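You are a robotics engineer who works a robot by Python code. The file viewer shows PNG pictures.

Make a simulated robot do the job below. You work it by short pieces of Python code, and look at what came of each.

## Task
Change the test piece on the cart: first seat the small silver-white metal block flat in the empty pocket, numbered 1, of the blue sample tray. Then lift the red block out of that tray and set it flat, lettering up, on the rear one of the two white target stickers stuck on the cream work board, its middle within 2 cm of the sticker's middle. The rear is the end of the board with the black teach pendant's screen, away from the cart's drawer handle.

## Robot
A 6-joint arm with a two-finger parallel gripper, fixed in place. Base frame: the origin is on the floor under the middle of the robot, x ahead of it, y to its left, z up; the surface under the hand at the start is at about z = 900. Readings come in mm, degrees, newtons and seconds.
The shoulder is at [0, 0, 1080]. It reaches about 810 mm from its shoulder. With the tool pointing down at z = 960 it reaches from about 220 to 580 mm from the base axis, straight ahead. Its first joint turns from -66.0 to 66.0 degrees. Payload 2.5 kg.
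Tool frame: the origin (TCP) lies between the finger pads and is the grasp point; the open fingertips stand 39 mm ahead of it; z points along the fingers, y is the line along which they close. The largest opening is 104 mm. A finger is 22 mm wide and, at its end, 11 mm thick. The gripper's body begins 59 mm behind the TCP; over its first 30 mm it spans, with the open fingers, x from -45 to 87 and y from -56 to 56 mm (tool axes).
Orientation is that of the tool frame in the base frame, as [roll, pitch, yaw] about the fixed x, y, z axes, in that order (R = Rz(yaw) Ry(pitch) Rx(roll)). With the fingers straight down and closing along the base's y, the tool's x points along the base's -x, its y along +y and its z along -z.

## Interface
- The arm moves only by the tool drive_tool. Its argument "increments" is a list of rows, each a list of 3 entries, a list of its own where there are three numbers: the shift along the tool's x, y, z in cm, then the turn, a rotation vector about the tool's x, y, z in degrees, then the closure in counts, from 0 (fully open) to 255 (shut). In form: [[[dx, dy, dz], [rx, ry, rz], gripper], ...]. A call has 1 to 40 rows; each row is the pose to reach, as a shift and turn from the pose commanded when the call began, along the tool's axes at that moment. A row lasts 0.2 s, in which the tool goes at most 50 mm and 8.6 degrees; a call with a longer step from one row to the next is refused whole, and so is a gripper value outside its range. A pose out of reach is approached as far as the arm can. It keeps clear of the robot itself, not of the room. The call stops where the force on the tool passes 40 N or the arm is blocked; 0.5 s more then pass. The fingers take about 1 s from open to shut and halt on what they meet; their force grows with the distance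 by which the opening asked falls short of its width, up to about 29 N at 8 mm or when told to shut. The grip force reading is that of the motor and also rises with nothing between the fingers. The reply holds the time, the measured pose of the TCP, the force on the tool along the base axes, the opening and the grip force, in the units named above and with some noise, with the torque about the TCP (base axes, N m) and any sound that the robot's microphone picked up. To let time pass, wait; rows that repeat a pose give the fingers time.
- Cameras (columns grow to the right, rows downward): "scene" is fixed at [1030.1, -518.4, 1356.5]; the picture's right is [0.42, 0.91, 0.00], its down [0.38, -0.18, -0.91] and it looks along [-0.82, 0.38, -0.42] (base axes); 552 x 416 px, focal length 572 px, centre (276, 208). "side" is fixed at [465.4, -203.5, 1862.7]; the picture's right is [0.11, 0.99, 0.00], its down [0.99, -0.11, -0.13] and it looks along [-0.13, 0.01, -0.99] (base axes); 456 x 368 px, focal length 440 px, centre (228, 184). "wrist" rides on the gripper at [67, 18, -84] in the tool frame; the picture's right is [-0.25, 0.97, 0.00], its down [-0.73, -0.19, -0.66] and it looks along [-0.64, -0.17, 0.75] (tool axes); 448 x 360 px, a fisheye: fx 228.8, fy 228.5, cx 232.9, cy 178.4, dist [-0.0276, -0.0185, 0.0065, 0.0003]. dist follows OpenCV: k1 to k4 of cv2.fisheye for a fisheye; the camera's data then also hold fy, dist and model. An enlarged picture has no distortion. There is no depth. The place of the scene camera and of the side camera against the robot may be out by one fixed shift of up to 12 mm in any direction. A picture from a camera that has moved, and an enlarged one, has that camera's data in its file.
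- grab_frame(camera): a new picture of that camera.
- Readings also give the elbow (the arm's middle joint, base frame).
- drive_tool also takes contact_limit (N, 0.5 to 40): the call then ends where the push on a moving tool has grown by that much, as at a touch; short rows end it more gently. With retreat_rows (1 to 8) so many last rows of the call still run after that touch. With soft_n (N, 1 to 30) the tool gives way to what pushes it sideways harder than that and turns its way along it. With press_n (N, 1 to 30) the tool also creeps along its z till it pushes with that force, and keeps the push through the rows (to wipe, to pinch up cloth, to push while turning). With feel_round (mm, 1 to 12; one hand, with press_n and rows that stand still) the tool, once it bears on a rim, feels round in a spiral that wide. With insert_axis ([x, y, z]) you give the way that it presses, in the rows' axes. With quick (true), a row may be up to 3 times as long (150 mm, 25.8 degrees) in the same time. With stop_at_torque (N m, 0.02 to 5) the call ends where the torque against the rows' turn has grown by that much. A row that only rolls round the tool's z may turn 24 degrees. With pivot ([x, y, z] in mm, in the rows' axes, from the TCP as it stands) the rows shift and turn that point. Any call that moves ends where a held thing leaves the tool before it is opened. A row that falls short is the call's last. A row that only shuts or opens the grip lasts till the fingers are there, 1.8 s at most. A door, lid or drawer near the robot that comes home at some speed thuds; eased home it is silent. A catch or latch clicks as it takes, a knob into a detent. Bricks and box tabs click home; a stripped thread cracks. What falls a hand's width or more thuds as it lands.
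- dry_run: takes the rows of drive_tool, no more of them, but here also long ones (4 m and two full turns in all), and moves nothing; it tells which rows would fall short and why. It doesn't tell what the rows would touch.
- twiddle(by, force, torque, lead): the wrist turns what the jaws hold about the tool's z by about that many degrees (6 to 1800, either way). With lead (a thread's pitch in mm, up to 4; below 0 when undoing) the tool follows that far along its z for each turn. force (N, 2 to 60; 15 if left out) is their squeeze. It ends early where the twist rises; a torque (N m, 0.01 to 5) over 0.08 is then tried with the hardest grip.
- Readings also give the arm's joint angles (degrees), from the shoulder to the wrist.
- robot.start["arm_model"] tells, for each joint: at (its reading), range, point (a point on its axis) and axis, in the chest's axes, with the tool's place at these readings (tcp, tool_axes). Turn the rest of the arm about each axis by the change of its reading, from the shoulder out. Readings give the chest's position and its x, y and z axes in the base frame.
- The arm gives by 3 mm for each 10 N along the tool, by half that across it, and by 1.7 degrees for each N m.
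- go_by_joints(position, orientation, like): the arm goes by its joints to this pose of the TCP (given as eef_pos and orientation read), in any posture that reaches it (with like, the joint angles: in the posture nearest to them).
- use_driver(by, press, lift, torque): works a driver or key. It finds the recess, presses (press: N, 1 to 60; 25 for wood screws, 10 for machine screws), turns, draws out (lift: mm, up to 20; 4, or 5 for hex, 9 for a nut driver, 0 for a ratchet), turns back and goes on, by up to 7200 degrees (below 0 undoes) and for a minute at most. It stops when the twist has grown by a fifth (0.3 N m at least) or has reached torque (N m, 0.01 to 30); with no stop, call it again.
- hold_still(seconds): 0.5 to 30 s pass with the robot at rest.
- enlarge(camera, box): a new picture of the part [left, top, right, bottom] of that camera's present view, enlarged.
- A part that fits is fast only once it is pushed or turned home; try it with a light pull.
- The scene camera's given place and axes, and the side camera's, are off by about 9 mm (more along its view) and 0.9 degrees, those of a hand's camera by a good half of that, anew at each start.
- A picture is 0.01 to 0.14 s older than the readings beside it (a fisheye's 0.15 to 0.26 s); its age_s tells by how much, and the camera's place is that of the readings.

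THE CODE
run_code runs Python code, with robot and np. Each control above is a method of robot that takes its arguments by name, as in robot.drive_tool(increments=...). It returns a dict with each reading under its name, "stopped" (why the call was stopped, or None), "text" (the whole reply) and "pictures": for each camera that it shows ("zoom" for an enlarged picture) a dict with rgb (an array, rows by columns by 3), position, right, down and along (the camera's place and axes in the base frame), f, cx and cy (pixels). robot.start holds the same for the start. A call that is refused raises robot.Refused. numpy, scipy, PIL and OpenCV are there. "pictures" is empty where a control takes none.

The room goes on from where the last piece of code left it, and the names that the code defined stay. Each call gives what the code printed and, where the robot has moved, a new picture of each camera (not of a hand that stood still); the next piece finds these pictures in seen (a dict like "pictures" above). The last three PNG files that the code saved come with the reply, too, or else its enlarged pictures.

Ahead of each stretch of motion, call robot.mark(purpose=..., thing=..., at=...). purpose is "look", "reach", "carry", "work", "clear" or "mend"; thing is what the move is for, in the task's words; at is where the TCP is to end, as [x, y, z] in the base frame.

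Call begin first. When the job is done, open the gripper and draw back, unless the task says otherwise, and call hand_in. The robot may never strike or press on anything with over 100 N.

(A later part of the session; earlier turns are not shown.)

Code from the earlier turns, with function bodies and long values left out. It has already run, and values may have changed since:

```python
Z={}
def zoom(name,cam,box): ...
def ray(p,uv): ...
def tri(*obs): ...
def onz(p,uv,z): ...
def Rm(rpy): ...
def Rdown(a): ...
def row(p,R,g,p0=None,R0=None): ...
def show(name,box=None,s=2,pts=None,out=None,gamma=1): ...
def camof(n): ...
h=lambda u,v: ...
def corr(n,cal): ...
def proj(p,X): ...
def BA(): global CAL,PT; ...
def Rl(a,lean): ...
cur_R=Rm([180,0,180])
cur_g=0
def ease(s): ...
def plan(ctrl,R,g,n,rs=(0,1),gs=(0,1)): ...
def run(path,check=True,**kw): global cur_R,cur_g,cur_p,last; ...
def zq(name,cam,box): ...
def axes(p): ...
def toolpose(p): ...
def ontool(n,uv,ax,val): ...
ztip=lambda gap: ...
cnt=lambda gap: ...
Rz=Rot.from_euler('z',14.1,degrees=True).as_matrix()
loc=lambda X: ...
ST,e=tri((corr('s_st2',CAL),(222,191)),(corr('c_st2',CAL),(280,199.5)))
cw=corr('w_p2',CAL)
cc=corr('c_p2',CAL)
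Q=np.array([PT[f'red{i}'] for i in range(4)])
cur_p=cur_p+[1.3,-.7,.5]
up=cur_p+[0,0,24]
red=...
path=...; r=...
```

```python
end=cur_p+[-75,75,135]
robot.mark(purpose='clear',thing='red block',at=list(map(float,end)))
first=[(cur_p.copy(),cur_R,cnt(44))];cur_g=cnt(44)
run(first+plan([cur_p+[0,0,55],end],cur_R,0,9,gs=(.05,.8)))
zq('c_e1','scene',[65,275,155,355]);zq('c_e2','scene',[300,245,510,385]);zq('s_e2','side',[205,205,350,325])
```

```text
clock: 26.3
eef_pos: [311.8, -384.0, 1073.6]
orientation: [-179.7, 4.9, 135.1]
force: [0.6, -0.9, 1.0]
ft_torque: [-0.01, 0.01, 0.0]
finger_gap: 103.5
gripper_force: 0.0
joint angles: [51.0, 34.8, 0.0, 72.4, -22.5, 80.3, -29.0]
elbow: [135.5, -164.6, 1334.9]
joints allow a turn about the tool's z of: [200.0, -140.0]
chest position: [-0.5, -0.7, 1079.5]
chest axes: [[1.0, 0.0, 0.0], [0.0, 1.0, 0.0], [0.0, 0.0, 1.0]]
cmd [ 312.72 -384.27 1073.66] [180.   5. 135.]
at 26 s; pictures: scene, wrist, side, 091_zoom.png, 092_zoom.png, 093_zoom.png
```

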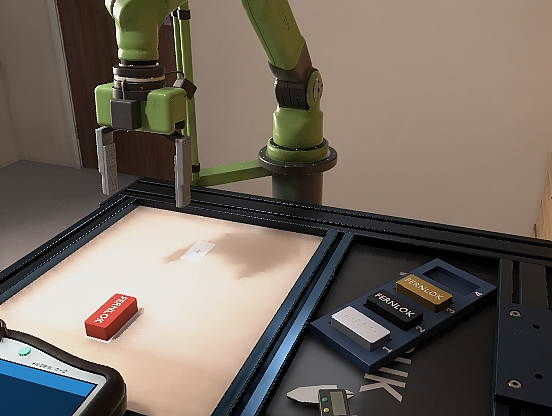

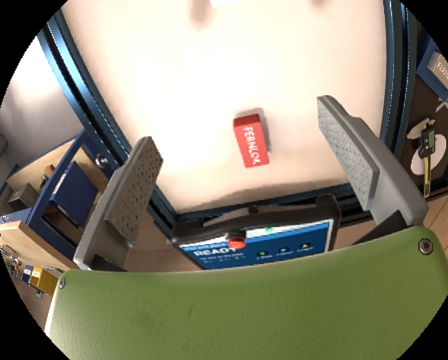

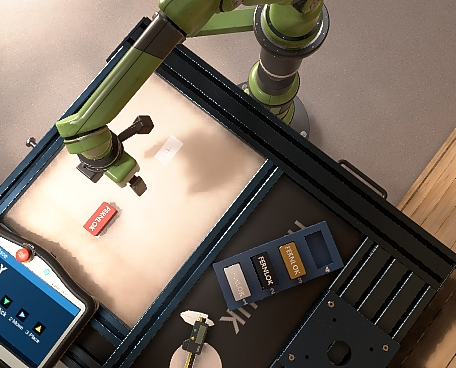

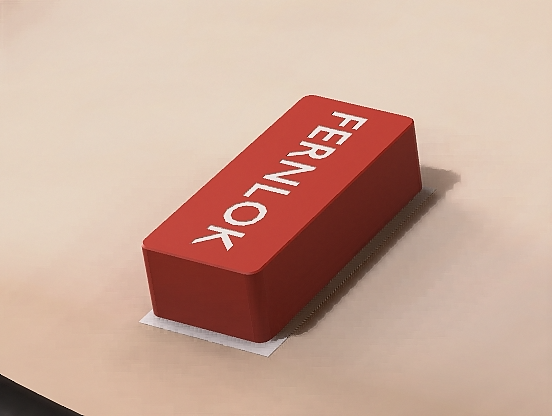

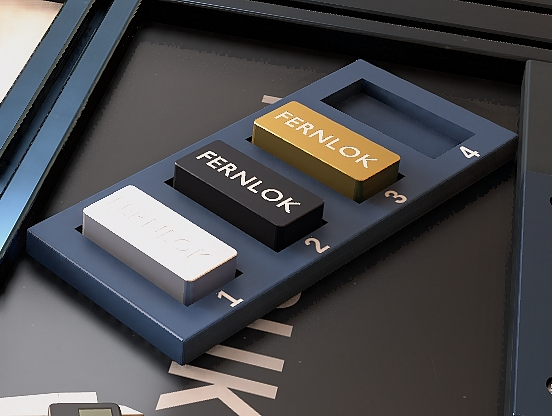

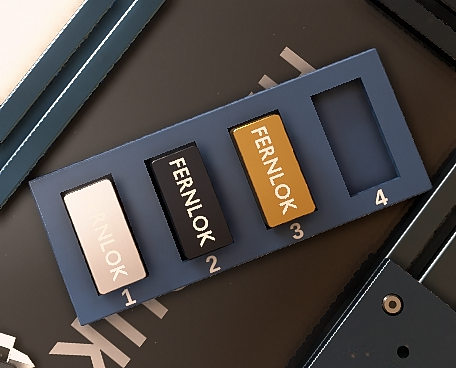

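```python
c=corr('c_e1',CAL);Q=np.array([onz(c,uv,921.5) for uv in [(306,93),(417,119),(255,277),(138,247)]]);print(Q.mean(0),np.linalg.norm((Q.mean(0)-ST)[:2]))
```

```text
[ 388.33 -460.54  921.5 ] 1.0592115770405588
at 26 s; pictures: none, as the robot has not moved
```

Request:
hand_in()

```text
Handed in.
```

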